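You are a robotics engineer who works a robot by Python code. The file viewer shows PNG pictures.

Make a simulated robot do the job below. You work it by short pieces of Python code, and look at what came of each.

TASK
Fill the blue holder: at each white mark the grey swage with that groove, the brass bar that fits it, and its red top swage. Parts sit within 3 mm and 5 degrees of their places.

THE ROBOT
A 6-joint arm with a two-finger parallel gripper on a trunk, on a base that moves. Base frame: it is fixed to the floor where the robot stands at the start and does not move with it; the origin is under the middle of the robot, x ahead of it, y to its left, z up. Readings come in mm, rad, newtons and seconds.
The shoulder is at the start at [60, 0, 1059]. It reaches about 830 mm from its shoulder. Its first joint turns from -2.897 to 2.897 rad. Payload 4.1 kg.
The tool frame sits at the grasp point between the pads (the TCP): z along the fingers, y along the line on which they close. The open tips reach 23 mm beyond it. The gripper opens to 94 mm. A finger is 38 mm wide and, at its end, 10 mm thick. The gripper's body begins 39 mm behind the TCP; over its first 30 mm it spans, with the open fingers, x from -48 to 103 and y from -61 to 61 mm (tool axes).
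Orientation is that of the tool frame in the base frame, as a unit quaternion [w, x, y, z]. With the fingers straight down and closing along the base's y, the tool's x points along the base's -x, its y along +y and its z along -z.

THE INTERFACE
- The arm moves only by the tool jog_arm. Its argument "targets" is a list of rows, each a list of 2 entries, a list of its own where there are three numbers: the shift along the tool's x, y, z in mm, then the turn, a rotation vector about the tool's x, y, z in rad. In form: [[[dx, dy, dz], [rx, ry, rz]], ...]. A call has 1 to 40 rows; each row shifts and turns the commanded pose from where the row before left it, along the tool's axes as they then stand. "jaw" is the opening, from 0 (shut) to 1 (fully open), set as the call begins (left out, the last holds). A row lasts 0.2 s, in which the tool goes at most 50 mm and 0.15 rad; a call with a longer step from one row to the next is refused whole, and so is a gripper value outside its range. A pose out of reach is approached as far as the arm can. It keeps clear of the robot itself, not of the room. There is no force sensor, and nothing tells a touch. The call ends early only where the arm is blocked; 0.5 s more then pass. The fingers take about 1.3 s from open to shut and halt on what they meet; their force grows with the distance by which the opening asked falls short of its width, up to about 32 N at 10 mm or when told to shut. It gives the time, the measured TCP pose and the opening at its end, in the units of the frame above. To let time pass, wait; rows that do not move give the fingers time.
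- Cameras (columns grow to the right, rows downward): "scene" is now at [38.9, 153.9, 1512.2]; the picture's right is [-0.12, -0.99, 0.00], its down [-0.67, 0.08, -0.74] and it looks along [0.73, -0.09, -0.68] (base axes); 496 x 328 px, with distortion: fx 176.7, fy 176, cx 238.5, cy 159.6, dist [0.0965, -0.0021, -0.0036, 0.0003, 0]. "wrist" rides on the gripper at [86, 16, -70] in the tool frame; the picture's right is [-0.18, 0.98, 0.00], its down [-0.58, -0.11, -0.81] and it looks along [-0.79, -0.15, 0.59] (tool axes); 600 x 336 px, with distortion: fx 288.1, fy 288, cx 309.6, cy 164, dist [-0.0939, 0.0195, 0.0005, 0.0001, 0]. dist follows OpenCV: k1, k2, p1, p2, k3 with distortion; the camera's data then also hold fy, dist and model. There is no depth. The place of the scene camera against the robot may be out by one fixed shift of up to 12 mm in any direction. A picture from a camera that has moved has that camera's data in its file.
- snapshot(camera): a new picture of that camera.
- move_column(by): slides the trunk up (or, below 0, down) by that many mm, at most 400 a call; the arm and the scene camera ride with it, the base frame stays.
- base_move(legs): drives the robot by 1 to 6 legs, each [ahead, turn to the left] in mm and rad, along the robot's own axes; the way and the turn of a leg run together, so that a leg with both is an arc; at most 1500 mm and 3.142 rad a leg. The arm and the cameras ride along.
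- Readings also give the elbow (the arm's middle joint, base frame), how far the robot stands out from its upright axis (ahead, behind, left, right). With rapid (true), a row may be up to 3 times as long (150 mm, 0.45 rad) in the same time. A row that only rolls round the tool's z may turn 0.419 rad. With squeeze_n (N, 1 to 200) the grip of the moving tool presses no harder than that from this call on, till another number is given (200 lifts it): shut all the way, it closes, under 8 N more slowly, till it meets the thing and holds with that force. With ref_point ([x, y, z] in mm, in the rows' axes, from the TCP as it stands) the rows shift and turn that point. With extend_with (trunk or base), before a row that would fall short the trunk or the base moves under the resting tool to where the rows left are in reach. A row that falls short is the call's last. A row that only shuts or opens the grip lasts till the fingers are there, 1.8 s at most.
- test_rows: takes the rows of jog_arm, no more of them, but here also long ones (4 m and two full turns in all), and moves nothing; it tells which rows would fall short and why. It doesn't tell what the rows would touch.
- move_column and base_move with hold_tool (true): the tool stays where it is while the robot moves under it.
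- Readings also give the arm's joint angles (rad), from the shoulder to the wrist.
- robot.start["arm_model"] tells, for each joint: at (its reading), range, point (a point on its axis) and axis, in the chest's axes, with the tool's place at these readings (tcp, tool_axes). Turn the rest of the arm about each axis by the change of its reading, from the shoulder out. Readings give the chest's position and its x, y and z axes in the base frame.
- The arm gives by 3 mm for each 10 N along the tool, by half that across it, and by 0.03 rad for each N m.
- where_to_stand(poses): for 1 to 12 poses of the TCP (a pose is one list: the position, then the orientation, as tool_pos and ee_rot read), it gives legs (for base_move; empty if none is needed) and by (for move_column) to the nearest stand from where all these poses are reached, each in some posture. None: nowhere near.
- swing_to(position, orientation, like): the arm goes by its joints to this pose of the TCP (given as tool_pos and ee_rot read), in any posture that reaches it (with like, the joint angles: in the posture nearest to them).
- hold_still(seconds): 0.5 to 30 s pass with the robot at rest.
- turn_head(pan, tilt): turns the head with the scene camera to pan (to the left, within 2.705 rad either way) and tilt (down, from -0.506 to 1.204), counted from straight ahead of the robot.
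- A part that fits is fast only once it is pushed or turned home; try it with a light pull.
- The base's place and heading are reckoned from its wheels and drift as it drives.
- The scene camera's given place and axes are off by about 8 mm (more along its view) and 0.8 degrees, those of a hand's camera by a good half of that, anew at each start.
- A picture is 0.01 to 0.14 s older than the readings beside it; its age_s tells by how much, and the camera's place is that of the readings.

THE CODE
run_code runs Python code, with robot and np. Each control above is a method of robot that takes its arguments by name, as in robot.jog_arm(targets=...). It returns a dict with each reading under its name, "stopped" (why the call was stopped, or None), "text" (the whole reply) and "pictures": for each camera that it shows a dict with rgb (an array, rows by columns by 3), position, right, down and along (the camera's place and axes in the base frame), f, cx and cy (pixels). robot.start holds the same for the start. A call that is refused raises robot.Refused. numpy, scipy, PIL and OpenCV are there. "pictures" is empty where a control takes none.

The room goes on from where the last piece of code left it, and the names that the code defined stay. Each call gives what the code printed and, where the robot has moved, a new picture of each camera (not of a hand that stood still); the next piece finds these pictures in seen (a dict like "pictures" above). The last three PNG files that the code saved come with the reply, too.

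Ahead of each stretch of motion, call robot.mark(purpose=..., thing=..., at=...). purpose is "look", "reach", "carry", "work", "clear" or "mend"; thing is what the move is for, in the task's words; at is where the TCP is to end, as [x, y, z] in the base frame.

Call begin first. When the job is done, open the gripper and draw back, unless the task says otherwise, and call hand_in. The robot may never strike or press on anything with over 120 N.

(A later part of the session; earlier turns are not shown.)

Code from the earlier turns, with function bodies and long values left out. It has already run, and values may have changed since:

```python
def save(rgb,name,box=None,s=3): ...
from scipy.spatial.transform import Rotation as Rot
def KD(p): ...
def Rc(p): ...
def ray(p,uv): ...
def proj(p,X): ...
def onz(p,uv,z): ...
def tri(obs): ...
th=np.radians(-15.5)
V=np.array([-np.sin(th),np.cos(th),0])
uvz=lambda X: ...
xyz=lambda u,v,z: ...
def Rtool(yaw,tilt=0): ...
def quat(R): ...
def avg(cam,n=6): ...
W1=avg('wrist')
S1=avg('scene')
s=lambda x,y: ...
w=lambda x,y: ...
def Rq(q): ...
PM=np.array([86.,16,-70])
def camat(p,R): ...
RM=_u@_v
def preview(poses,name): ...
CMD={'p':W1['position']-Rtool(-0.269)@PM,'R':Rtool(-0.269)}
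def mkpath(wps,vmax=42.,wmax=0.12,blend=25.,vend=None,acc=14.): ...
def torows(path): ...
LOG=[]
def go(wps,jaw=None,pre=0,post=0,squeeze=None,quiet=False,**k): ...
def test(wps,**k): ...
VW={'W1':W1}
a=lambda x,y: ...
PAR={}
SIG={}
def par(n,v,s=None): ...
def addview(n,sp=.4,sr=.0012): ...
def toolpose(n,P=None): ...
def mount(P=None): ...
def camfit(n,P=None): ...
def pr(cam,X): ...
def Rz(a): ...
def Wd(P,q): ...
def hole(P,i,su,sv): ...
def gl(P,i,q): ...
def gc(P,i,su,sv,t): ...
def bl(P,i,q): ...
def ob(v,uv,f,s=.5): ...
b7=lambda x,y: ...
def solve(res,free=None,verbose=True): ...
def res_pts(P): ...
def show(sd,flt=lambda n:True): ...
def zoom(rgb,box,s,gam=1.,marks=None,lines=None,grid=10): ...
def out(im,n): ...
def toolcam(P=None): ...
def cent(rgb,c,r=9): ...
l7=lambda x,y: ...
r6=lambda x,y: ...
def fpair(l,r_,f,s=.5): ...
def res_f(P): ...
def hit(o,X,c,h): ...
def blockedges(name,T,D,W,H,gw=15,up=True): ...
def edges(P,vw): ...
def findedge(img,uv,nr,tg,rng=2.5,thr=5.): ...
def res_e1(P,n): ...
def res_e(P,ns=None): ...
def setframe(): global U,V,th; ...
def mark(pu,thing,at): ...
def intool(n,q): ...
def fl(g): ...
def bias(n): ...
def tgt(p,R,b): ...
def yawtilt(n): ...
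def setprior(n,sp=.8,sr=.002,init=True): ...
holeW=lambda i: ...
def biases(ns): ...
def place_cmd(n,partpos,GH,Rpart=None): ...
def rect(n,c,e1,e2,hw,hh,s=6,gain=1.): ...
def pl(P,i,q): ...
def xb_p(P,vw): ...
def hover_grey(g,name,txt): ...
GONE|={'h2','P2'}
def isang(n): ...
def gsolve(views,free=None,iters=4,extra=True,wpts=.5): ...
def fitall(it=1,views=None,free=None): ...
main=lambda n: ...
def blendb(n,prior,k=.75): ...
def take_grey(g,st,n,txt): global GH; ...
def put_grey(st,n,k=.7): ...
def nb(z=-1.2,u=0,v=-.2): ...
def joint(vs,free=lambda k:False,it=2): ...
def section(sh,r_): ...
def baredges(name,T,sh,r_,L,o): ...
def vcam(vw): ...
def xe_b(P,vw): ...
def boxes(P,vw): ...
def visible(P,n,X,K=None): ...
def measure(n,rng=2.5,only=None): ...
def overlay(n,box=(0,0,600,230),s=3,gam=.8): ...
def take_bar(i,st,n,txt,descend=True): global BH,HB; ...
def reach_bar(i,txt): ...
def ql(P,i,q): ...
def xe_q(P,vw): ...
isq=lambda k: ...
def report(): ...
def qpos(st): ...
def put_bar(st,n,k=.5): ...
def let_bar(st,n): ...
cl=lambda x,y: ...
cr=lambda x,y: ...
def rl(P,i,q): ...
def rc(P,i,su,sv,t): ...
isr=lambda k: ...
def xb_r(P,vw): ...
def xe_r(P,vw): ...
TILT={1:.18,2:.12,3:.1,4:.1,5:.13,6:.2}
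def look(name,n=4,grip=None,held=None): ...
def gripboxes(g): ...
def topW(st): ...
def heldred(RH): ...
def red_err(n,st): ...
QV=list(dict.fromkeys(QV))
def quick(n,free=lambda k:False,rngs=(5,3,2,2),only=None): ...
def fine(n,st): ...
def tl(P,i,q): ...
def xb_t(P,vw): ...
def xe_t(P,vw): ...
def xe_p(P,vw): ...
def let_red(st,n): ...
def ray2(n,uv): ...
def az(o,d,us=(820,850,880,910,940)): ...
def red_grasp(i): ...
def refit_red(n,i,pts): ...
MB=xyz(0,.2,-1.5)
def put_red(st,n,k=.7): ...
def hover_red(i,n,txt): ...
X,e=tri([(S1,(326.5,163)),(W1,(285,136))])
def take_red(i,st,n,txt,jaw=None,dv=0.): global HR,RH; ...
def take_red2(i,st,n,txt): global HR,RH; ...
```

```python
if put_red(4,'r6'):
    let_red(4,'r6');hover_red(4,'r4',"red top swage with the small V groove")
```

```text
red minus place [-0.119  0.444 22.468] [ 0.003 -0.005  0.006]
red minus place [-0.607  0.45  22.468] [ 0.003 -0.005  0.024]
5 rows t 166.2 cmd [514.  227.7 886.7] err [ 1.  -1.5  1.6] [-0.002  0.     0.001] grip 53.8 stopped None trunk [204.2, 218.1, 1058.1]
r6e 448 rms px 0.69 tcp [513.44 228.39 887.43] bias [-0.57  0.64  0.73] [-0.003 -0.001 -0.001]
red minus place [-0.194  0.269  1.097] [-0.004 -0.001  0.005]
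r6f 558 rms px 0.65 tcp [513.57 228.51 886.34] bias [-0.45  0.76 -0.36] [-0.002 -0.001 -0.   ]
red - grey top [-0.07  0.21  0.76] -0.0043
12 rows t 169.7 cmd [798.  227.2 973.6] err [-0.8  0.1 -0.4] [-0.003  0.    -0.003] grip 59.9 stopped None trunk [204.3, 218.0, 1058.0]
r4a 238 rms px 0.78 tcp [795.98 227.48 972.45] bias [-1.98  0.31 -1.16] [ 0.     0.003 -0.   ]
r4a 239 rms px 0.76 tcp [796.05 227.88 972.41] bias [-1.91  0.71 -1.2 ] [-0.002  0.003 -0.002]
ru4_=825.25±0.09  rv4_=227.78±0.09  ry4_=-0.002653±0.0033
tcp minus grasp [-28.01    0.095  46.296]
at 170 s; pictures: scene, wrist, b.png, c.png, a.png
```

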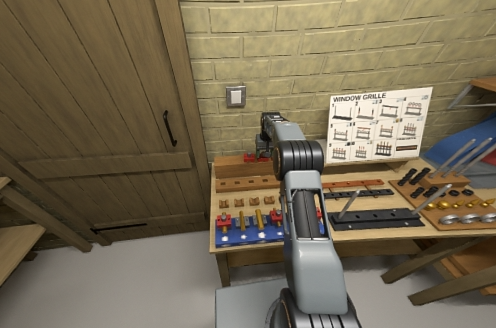

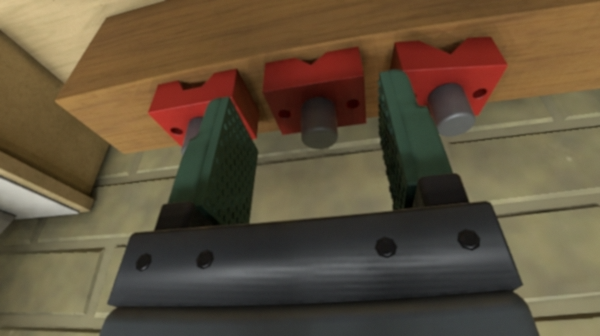

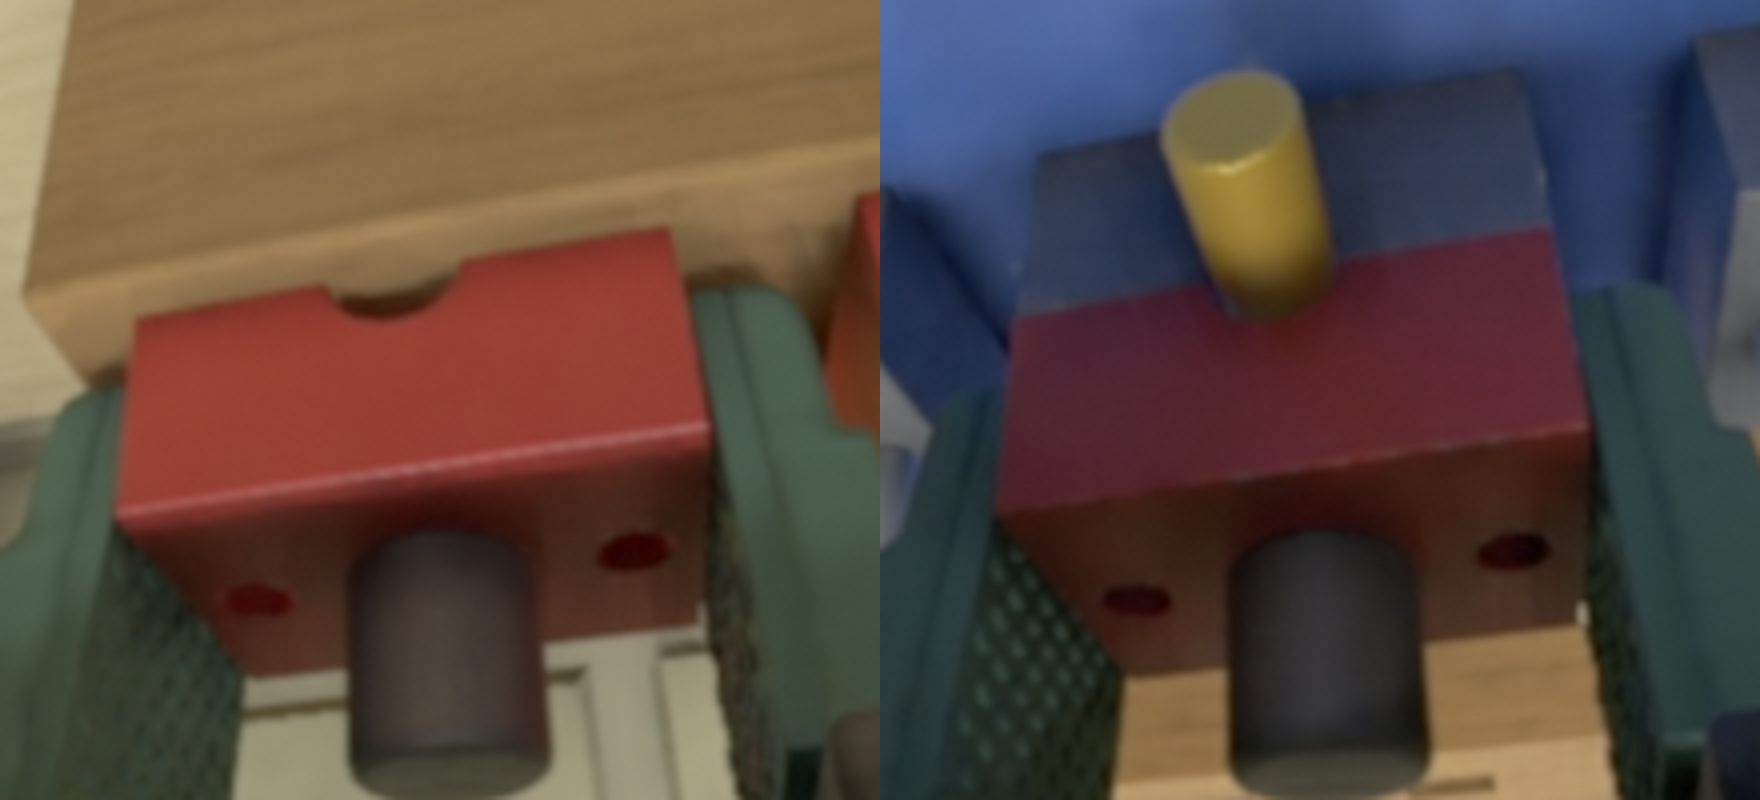

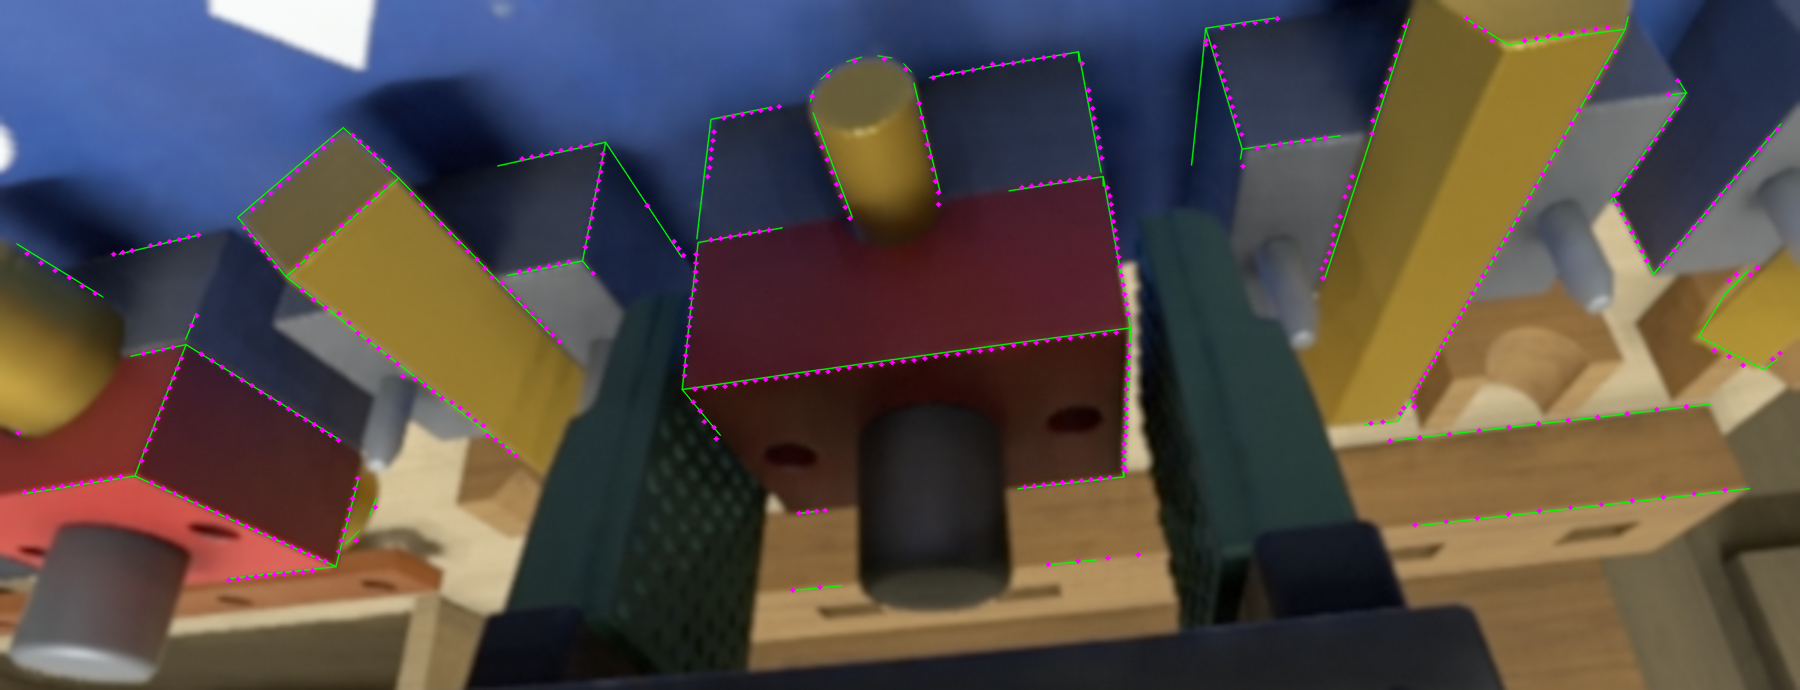

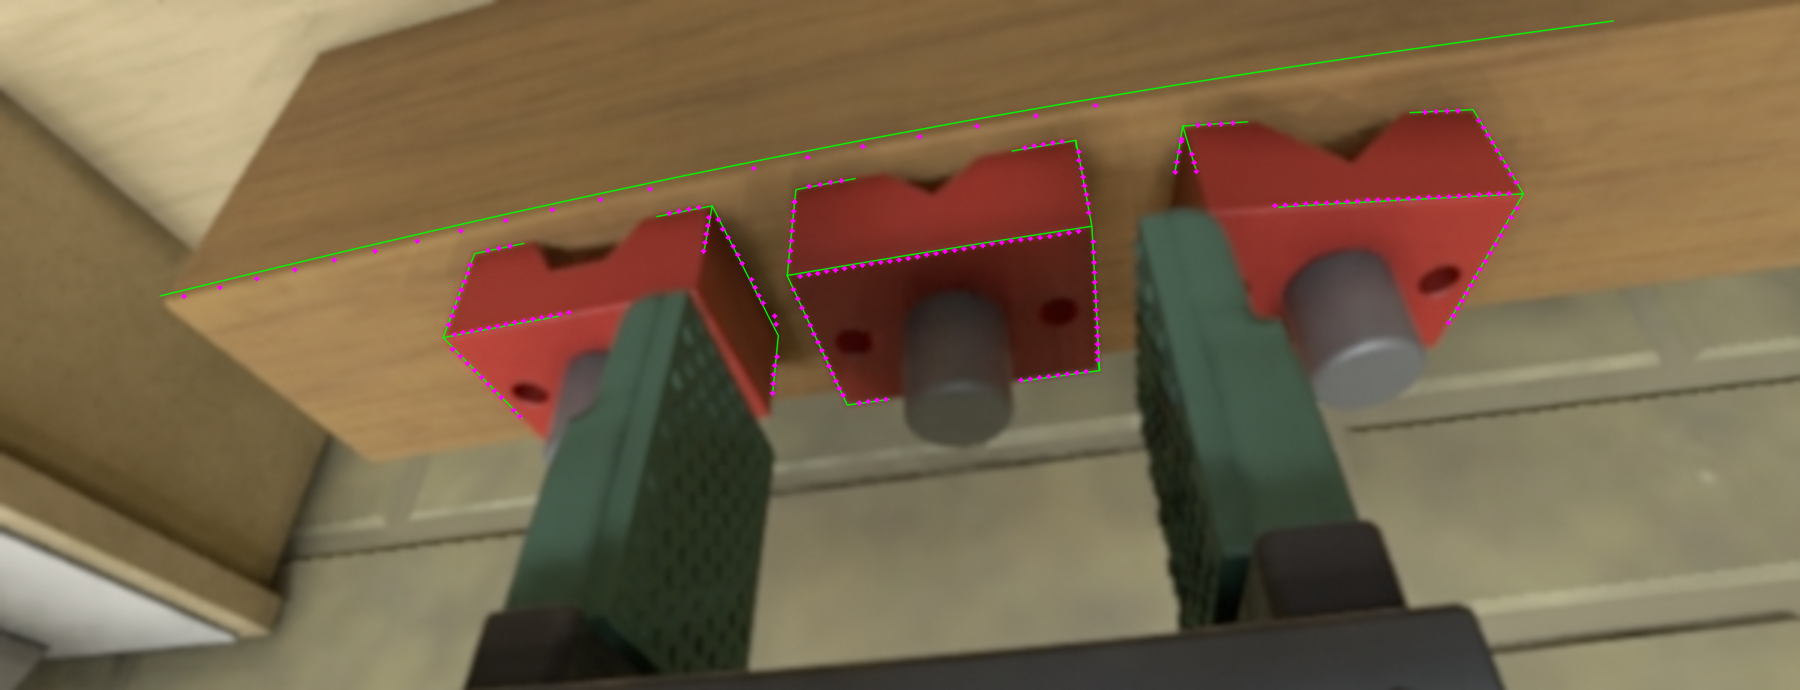

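```python
sd=quick('r4a',lambda k:k=='ru0',rngs=(4,3,2));show(sd,lambda k:'.' not in k)
MB=xyz(-.4,.2,-1.3)
take_red(4,2,'r4',"red top swage with the small V groove",dv=-.4)
```

```text
r4a 249 rms px 0.47 tcp [796.1  227.87 972.42] bias [-1.86  0.7  -1.19] [-0.002  0.003 -0.001]
ru0=799.18±0.14
6 rows t 171.2 cmd [825.4 226.9 927.3] err [-0.6 -1.2  0.5] [-0.004 -0.    -0.006] grip 59.9 stopped None trunk [204.4, 218.0, 1058.0]
r4b 290 rms px 0.72 tcp [824.9  226.47 925.78] bias [-0.51 -0.39 -1.57] [-0.004  0.002 -0.005]
tcp minus grasp [ 0.84  -1.316 -0.338]
1 rows t 172.4 cmd [825.4 226.9 927.3] err [-0.9 -0.9  0.5] [-0.006 -0.    -0.004] grip 53.9 stopped None trunk [204.2, 218.1, 1058.0]
r4c 274 rms px 0.7 tcp [824.5  226.64 925.87] bias [-0.9  -0.23 -1.47] [-0.005  0.001 -0.003]
RH [ 2.122  1.258 27.964] before [ 2.444  1.391 27.835]
15 rows t 175.9 cmd [514.  369.7 906.6] err [-1.4 -0.5 -0.4] [-0.    -0.002 -0.001] grip 53.9 stopped None trunk [204.2, 218.1, 1058.0]
r4d 474 rms px 0.66 tcp [513.21 369.33 905.25] bias [-0.78 -0.36 -1.35] [-0.001 -0.     0.001]
red minus place [-0.315 -0.279 21.058] [ 0.002 -0.001  0.002]
red minus place [-0.349 -0.422 21.058] [ 0.002 -0.001 -0.001]
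at 176 s; pictures: scene, wrist, a.png, b.png
```

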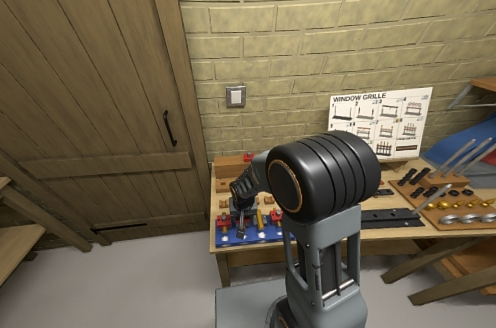

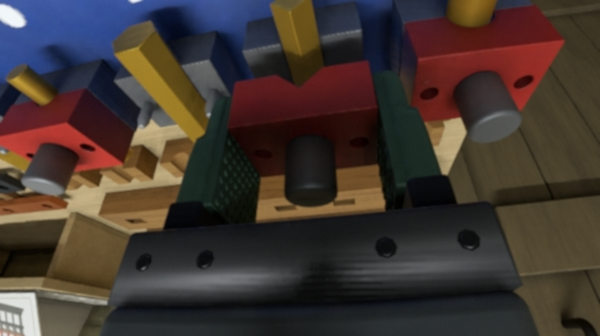

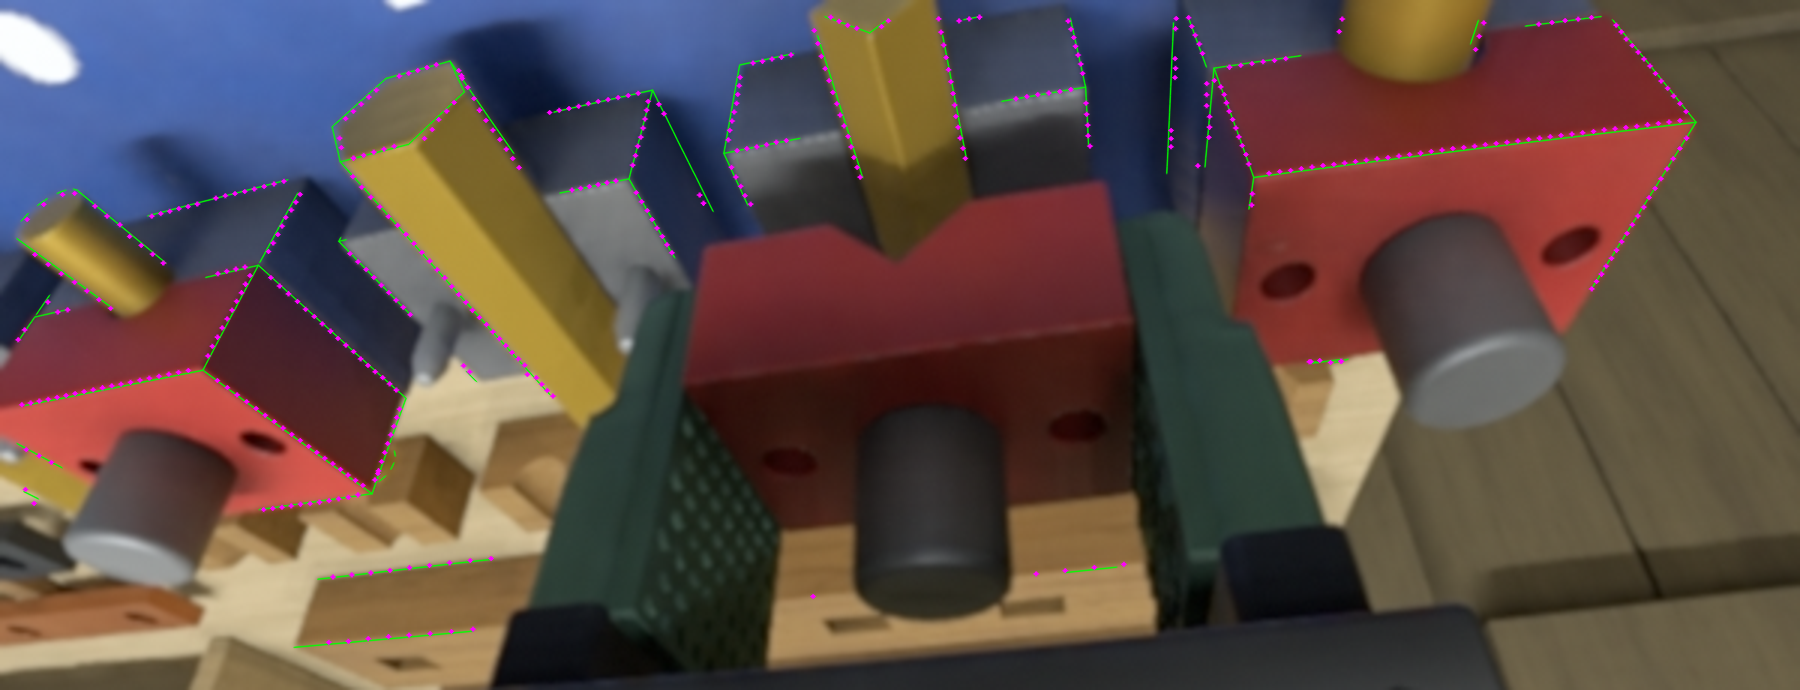

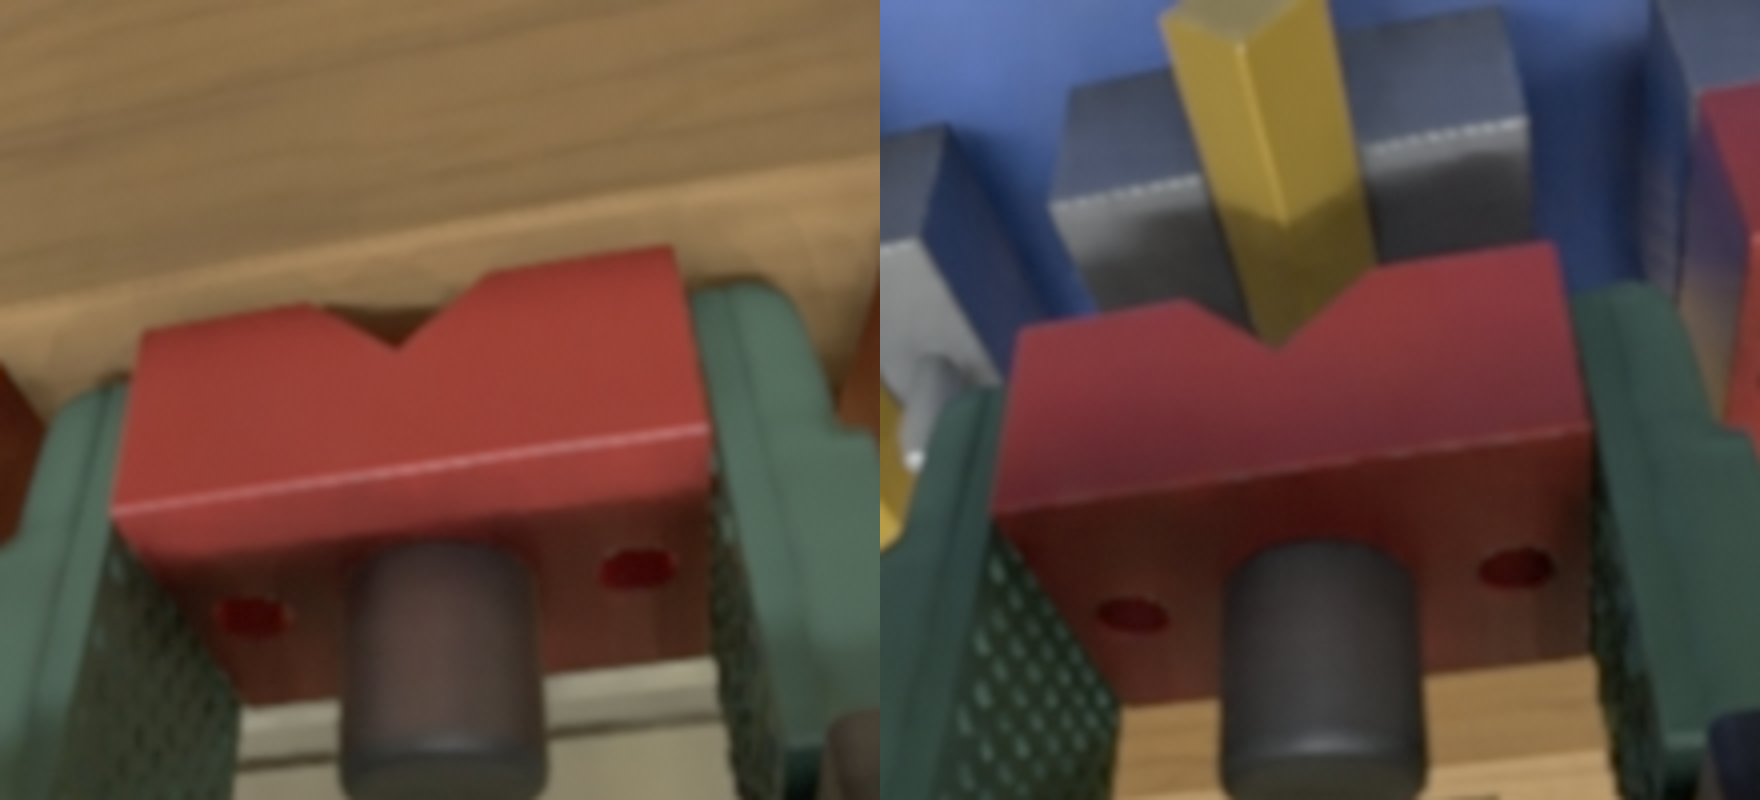

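```python
if put_red(2,'r4'):
    let_red(2,'r4');hover_red(3,'r3',"red top swage with the large V groove")
```

```text
red minus place [-0.315 -0.279 21.058] [ 0.002 -0.001  0.002]
red minus place [-0.349 -0.422 21.058] [ 0.002 -0.001 -0.001]
4 rows t 177.0 cmd [514.2 369.9 885.7] err [-0.2 -1.4  0.6] [-0.003  0.002 -0.003] grip 53.9 stopped None trunk [204.3, 218.1, 1058.0]
r4e 443 rms px 0.68 tcp [514.15 369.77 884.87] bias [-0.08 -0.17 -0.88] [-0.002  0.001 -0.001]
red minus place [0.59  0.13  0.671] [0.001 0.    0.001]
r4f 532 rms px 0.79 tcp [514.55 369.93 883.26] bias [ 0.32 -0.01 -2.49] [-0.007  0.    -0.003]
red - grey top [0.57 0.22 0.56] -0.0016
12 rows t 180.9 cmd [802.  298.8 973.4] err [ 1.8 -0.2  0.7] [-0.002 -0.002  0.005] grip 59.7 stopped None trunk [204.2, 218.1, 1058.0]
r3a 212 rms px 0.55 tcp [801.86 298.87 972.52] bias [-0.09  0.02 -0.89] [-0.002 -0.002  0.005]
r3a 212 rms px 0.51 tcp [801.94 299.06 972.66] bias [-0.01  0.22 -0.76] [-0.002 -0.002  0.004]
ru3_=829.01±0.16  rv3_=299.07±0.19  ry3_=-0.1063±0.0033
tcp minus grasp [-25.876  -0.137  46.542]
at 181 s; pictures: scene, wrist, b.png, c.png, a.png
```

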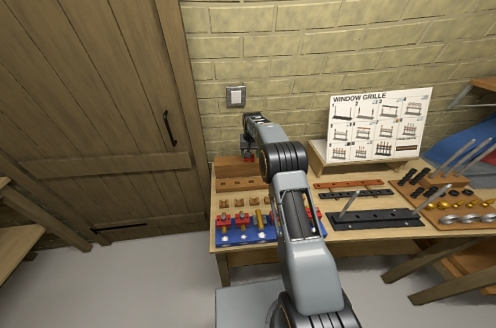

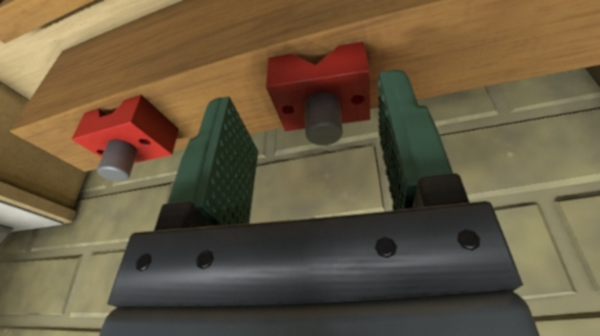

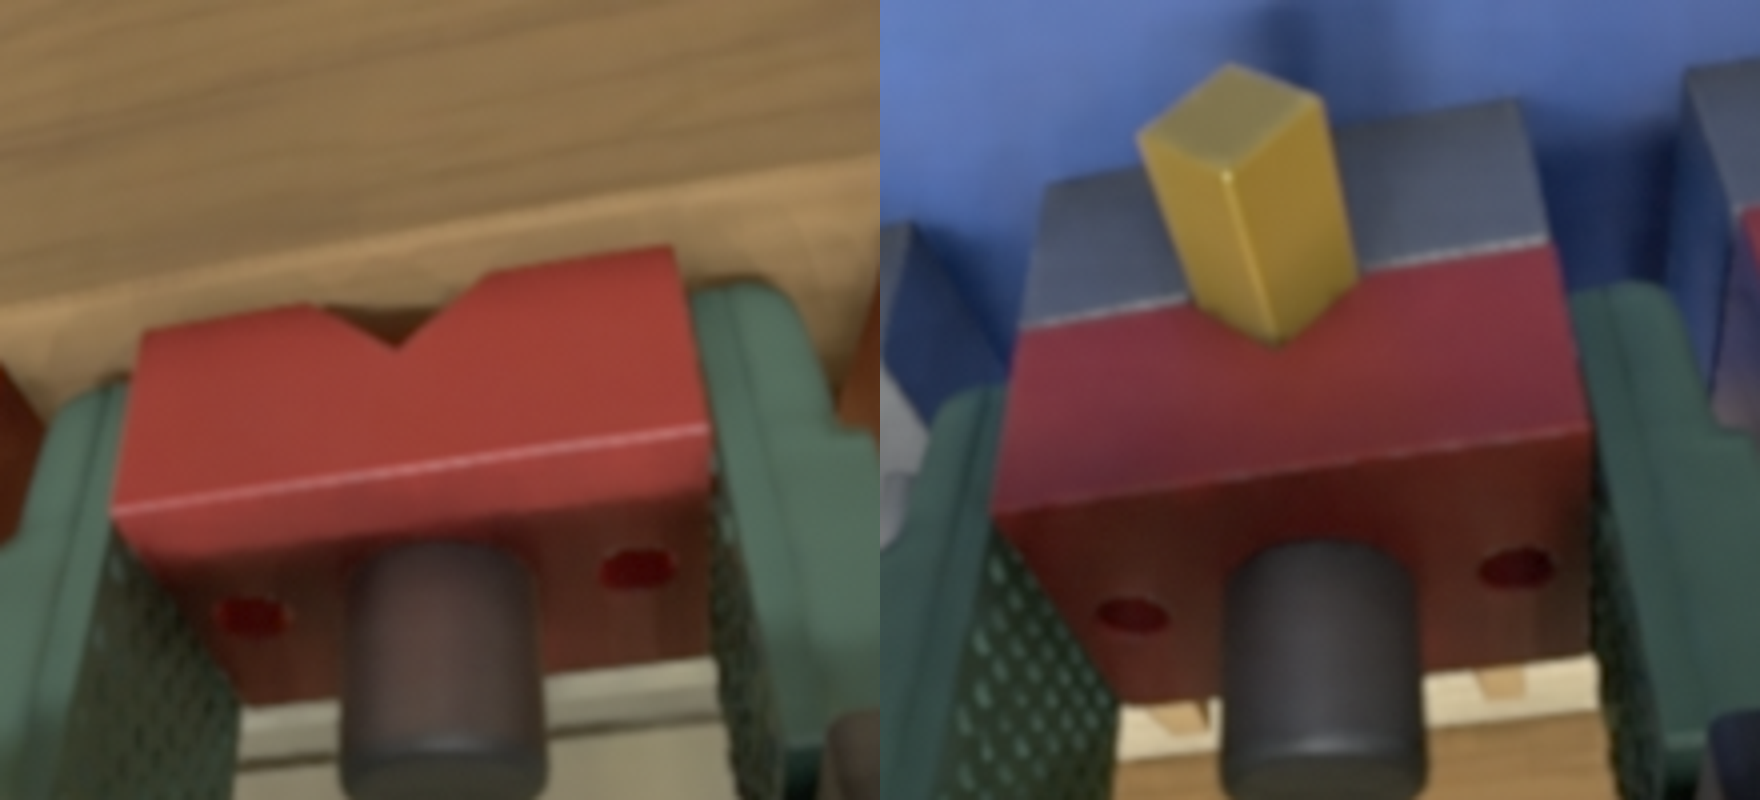

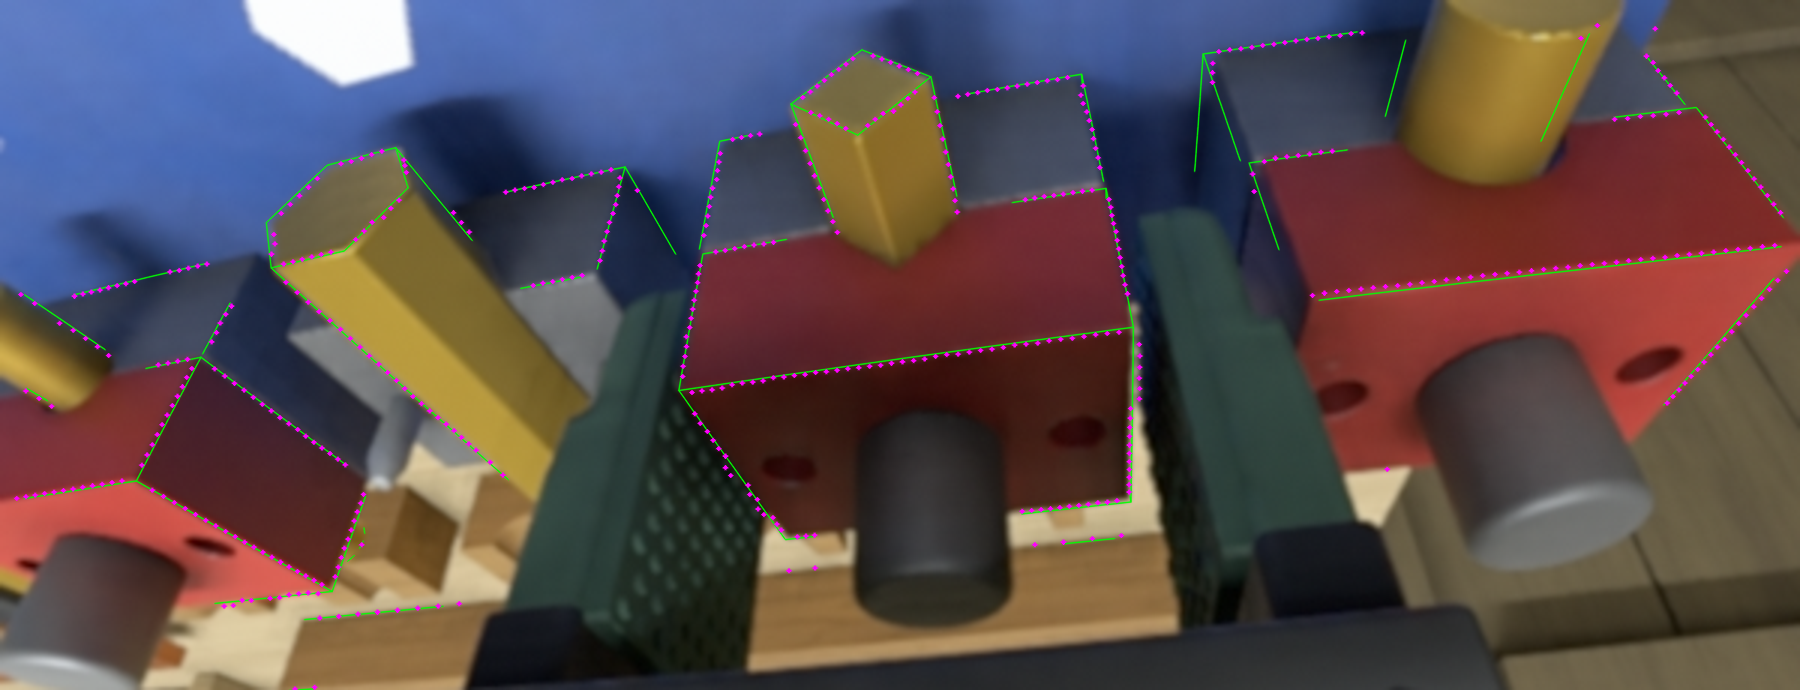

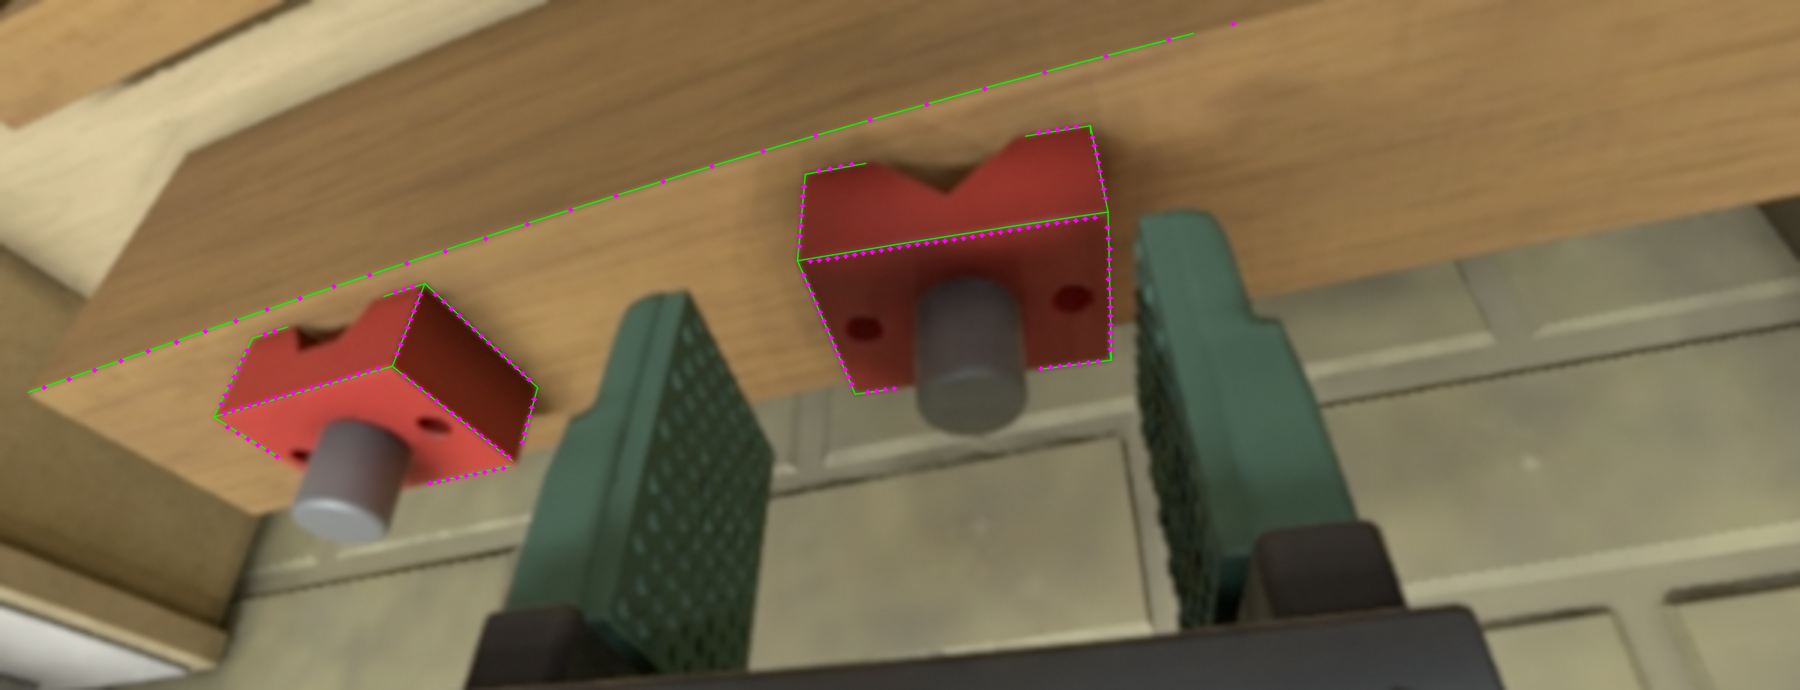

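```python
def local(n,keys,sig=2.):
    keep={k:PAR[k] for k in PAR};sg={k:SIG[k] for k in keys}
    for k in keys: SIG[k]=(PAR[k],.03 if k[1]=='y' else sig)
    for rng in (7,5,3,2):
        measure(n,rng);gsolve([n],lambda k:k in keys or k.startswith(n+'.'),iters=3,extra=False)
    print(n,'rms',np.sqrt(np.mean(res_e1(PAR,n)**2)).round(2),{k:round(PAR[k]-keep[k],3) for k in keys},uvz(toolpose(n)[0]).round(2))
    im=overlay(n,(370,0,600,200),4);PAR.update(keep);SIG.update(sg);return im
ks=['tu1_','tv1_','tz1_','ty1_','pu1_','pv1_','qv1_','qz1_']
ims=[local(n,ks) for n in ('r4d','r4e','r4f')]
out(np.hstack(ims[1:]),'a.png');out(np.hstack([zoom(VW[n]['rgb'],(370,0,600,200),4,.6) for n in('r4e','r4f')]),'b.png')
print([ (l[2]['time'],l[2]['grip_width'],l[2]['chest axes'][1][2]) for l in LOG[-4:]])
```

```text
r4d rms 0.58 {'tu1_': -0.433, 'tv1_': 0.139, 'tz1_': 0.463, 'ty1_': 0.003, 'pu1_': 1.164, 'pv1_': 0.812, 'qv1_': 1.151, 'qz1_': 0.256} [512.93 369.4  905.63]
r4e rms 0.52 {'tu1_': 0.006, 'tv1_': 0.545, 'tz1_': -0.344, 'ty1_': 0.006, 'pu1_': -0.095, 'pv1_': 0.448, 'qv1_': -0.379, 'qz1_': 2.097} [513.96 370.01 884.99]
r4f rms 0.61 {'tu1_': 0.003, 'tv1_': 1.649, 'tz1_': -0.159, 'ty1_': -0.014, 'pu1_': 0.014, 'pv1_': 1.877, 'qv1_': 0.953, 'qz1_': 2.729} [514.02 370.08 883.81]
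[(175.9, 53.9, 0.0), (177.0, 53.9, -0.0001), (178.0, 59.7, -0.0001), (180.9, 59.7, -0.0001)]
at 181 s; pictures: a.png, b.png
```

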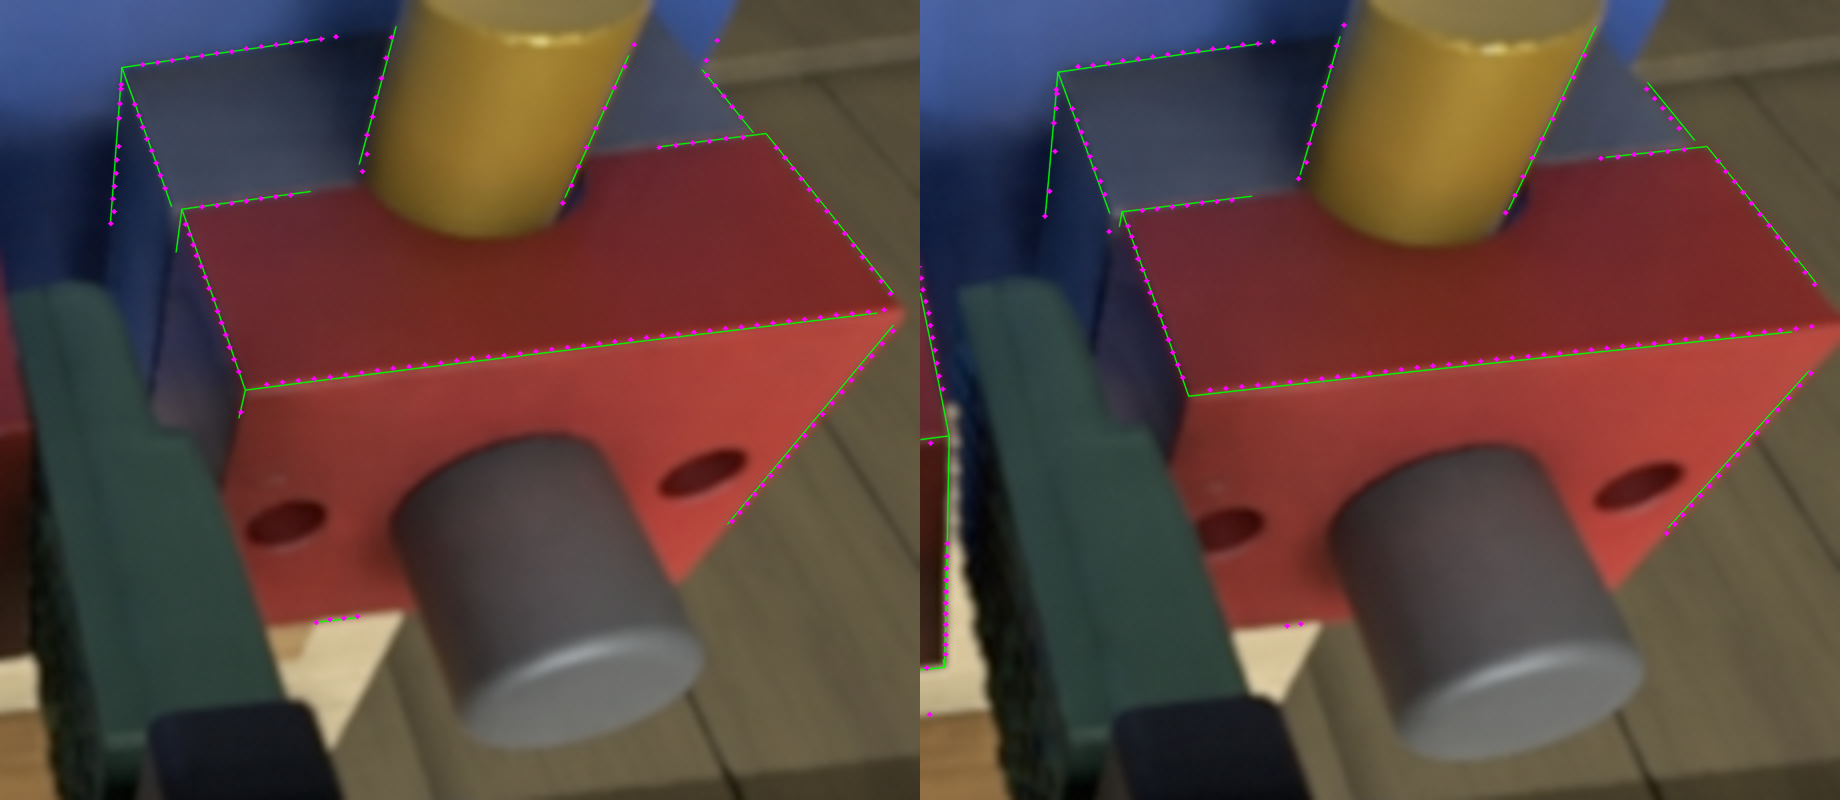

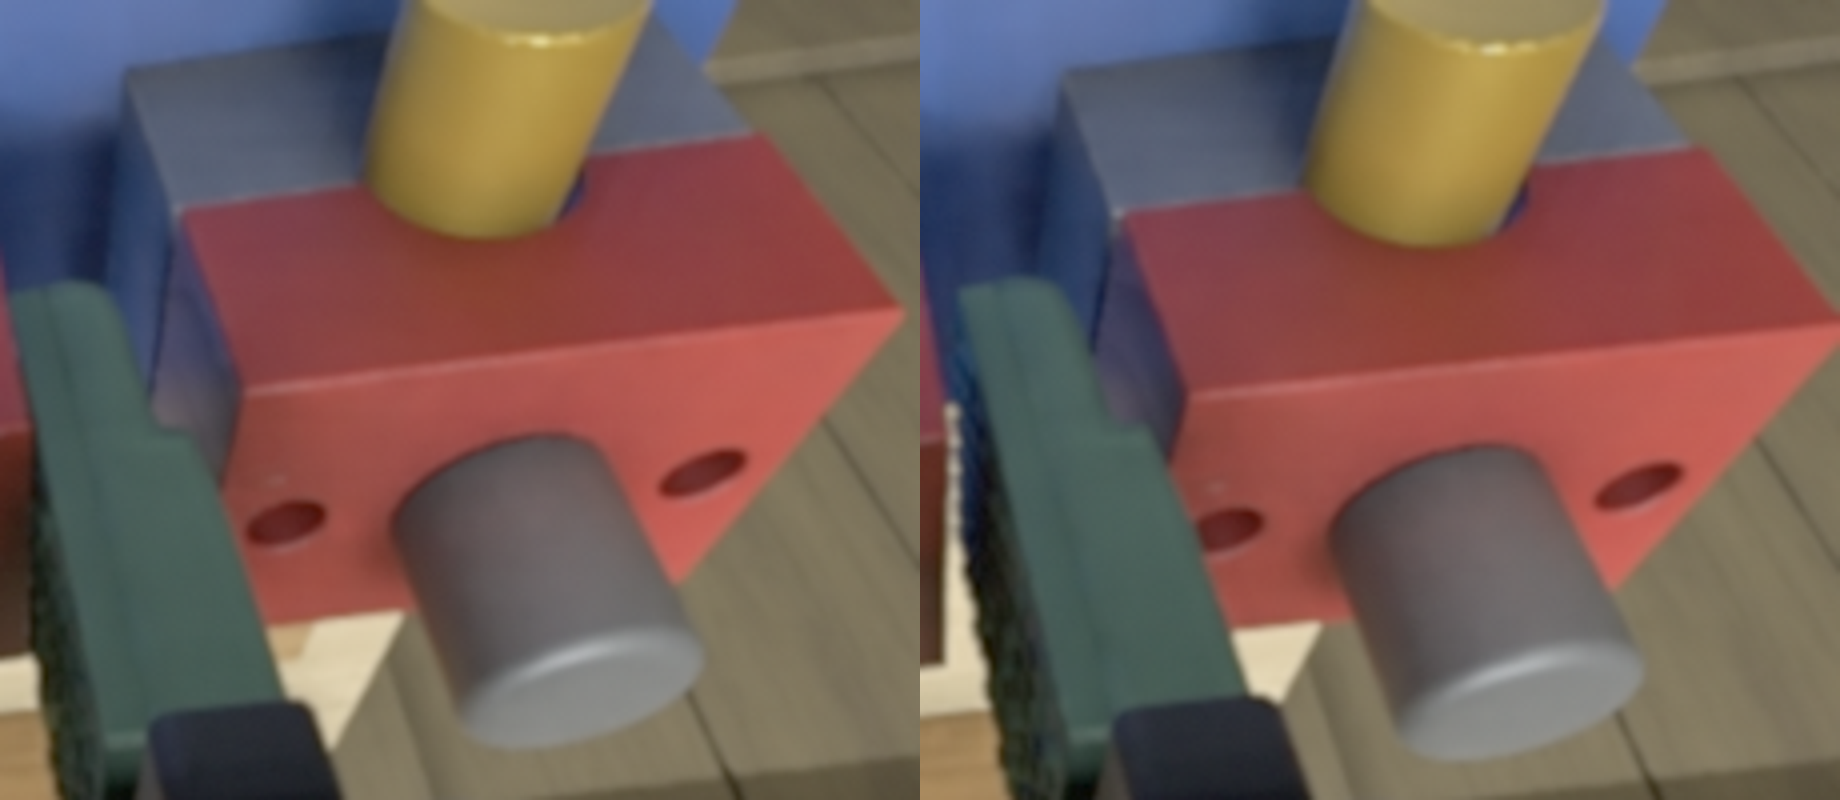

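```python
PAR['tv1_']+=1.2;PAR['pv1_']+=1.2;PAR['qv1_']+=1.2
def red_grasp(i):
    t=TILT[i];z=23*np.cos(t)+19*np.sin(t)+6.5
    return Wd(PAR,rl(PAR,i,[-14*np.sin(t),0,z])),Rtool(th+PAR[f'ry{i}_'],t)
take_red(3,5,'r3',"red top swage with the large V groove",jaw=65/94.1)
```

```text
6 rows t 182.5 cmd [827.8 299.  930.1] err [-0.1 -0.2 -1.4] [-0.002 -0.002 -0.003] grip 65.0 stopped None trunk [204.2, 218.1, 1058.0]
r3b 240 rms px 0.66 tcp [827.3  299.83 928.13] bias [-0.46  0.82 -1.93] [-0.004 -0.004 -0.005]
tcp minus grasp [-0.314  0.605 -0.983]
1 rows t 183.6 cmd [827.8 299.  930.1] err [ 0.2 -0.2 -1.7] [-0.002 -0.002 -0.005] grip 53.7 stopped None trunk [204.3, 218.1, 1058.0]
r3c 182 rms px 0.65 tcp [827.57 299.65 927.61] bias [-0.2   0.64 -2.45] [-0.005 -0.007 -0.004]
RH [ 1.654 -0.303 29.769] before [ 1.359 -0.477 30.322]
15 rows t 187.1 cmd [514.5 156.4 908.5] err [-0.1  1.1 -1.3] [ 0.002 -0.002 -0.003] grip 53.7 stopped None trunk [204.4, 217.9, 1058.0]
r3d 386 rms px 0.55 tcp [513.88 157.16 906.71] bias [-0.57  0.8  -1.77] [ 0.    -0.003 -0.003]
red minus place [-0.124  0.414 20.779] [ 0.002 -0.001  0.001]
red minus place [-0.026  0.364 20.779] [ 0.002 -0.001 -0.002]
at 187 s; pictures: scene, wrist, a.png, b.png
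```

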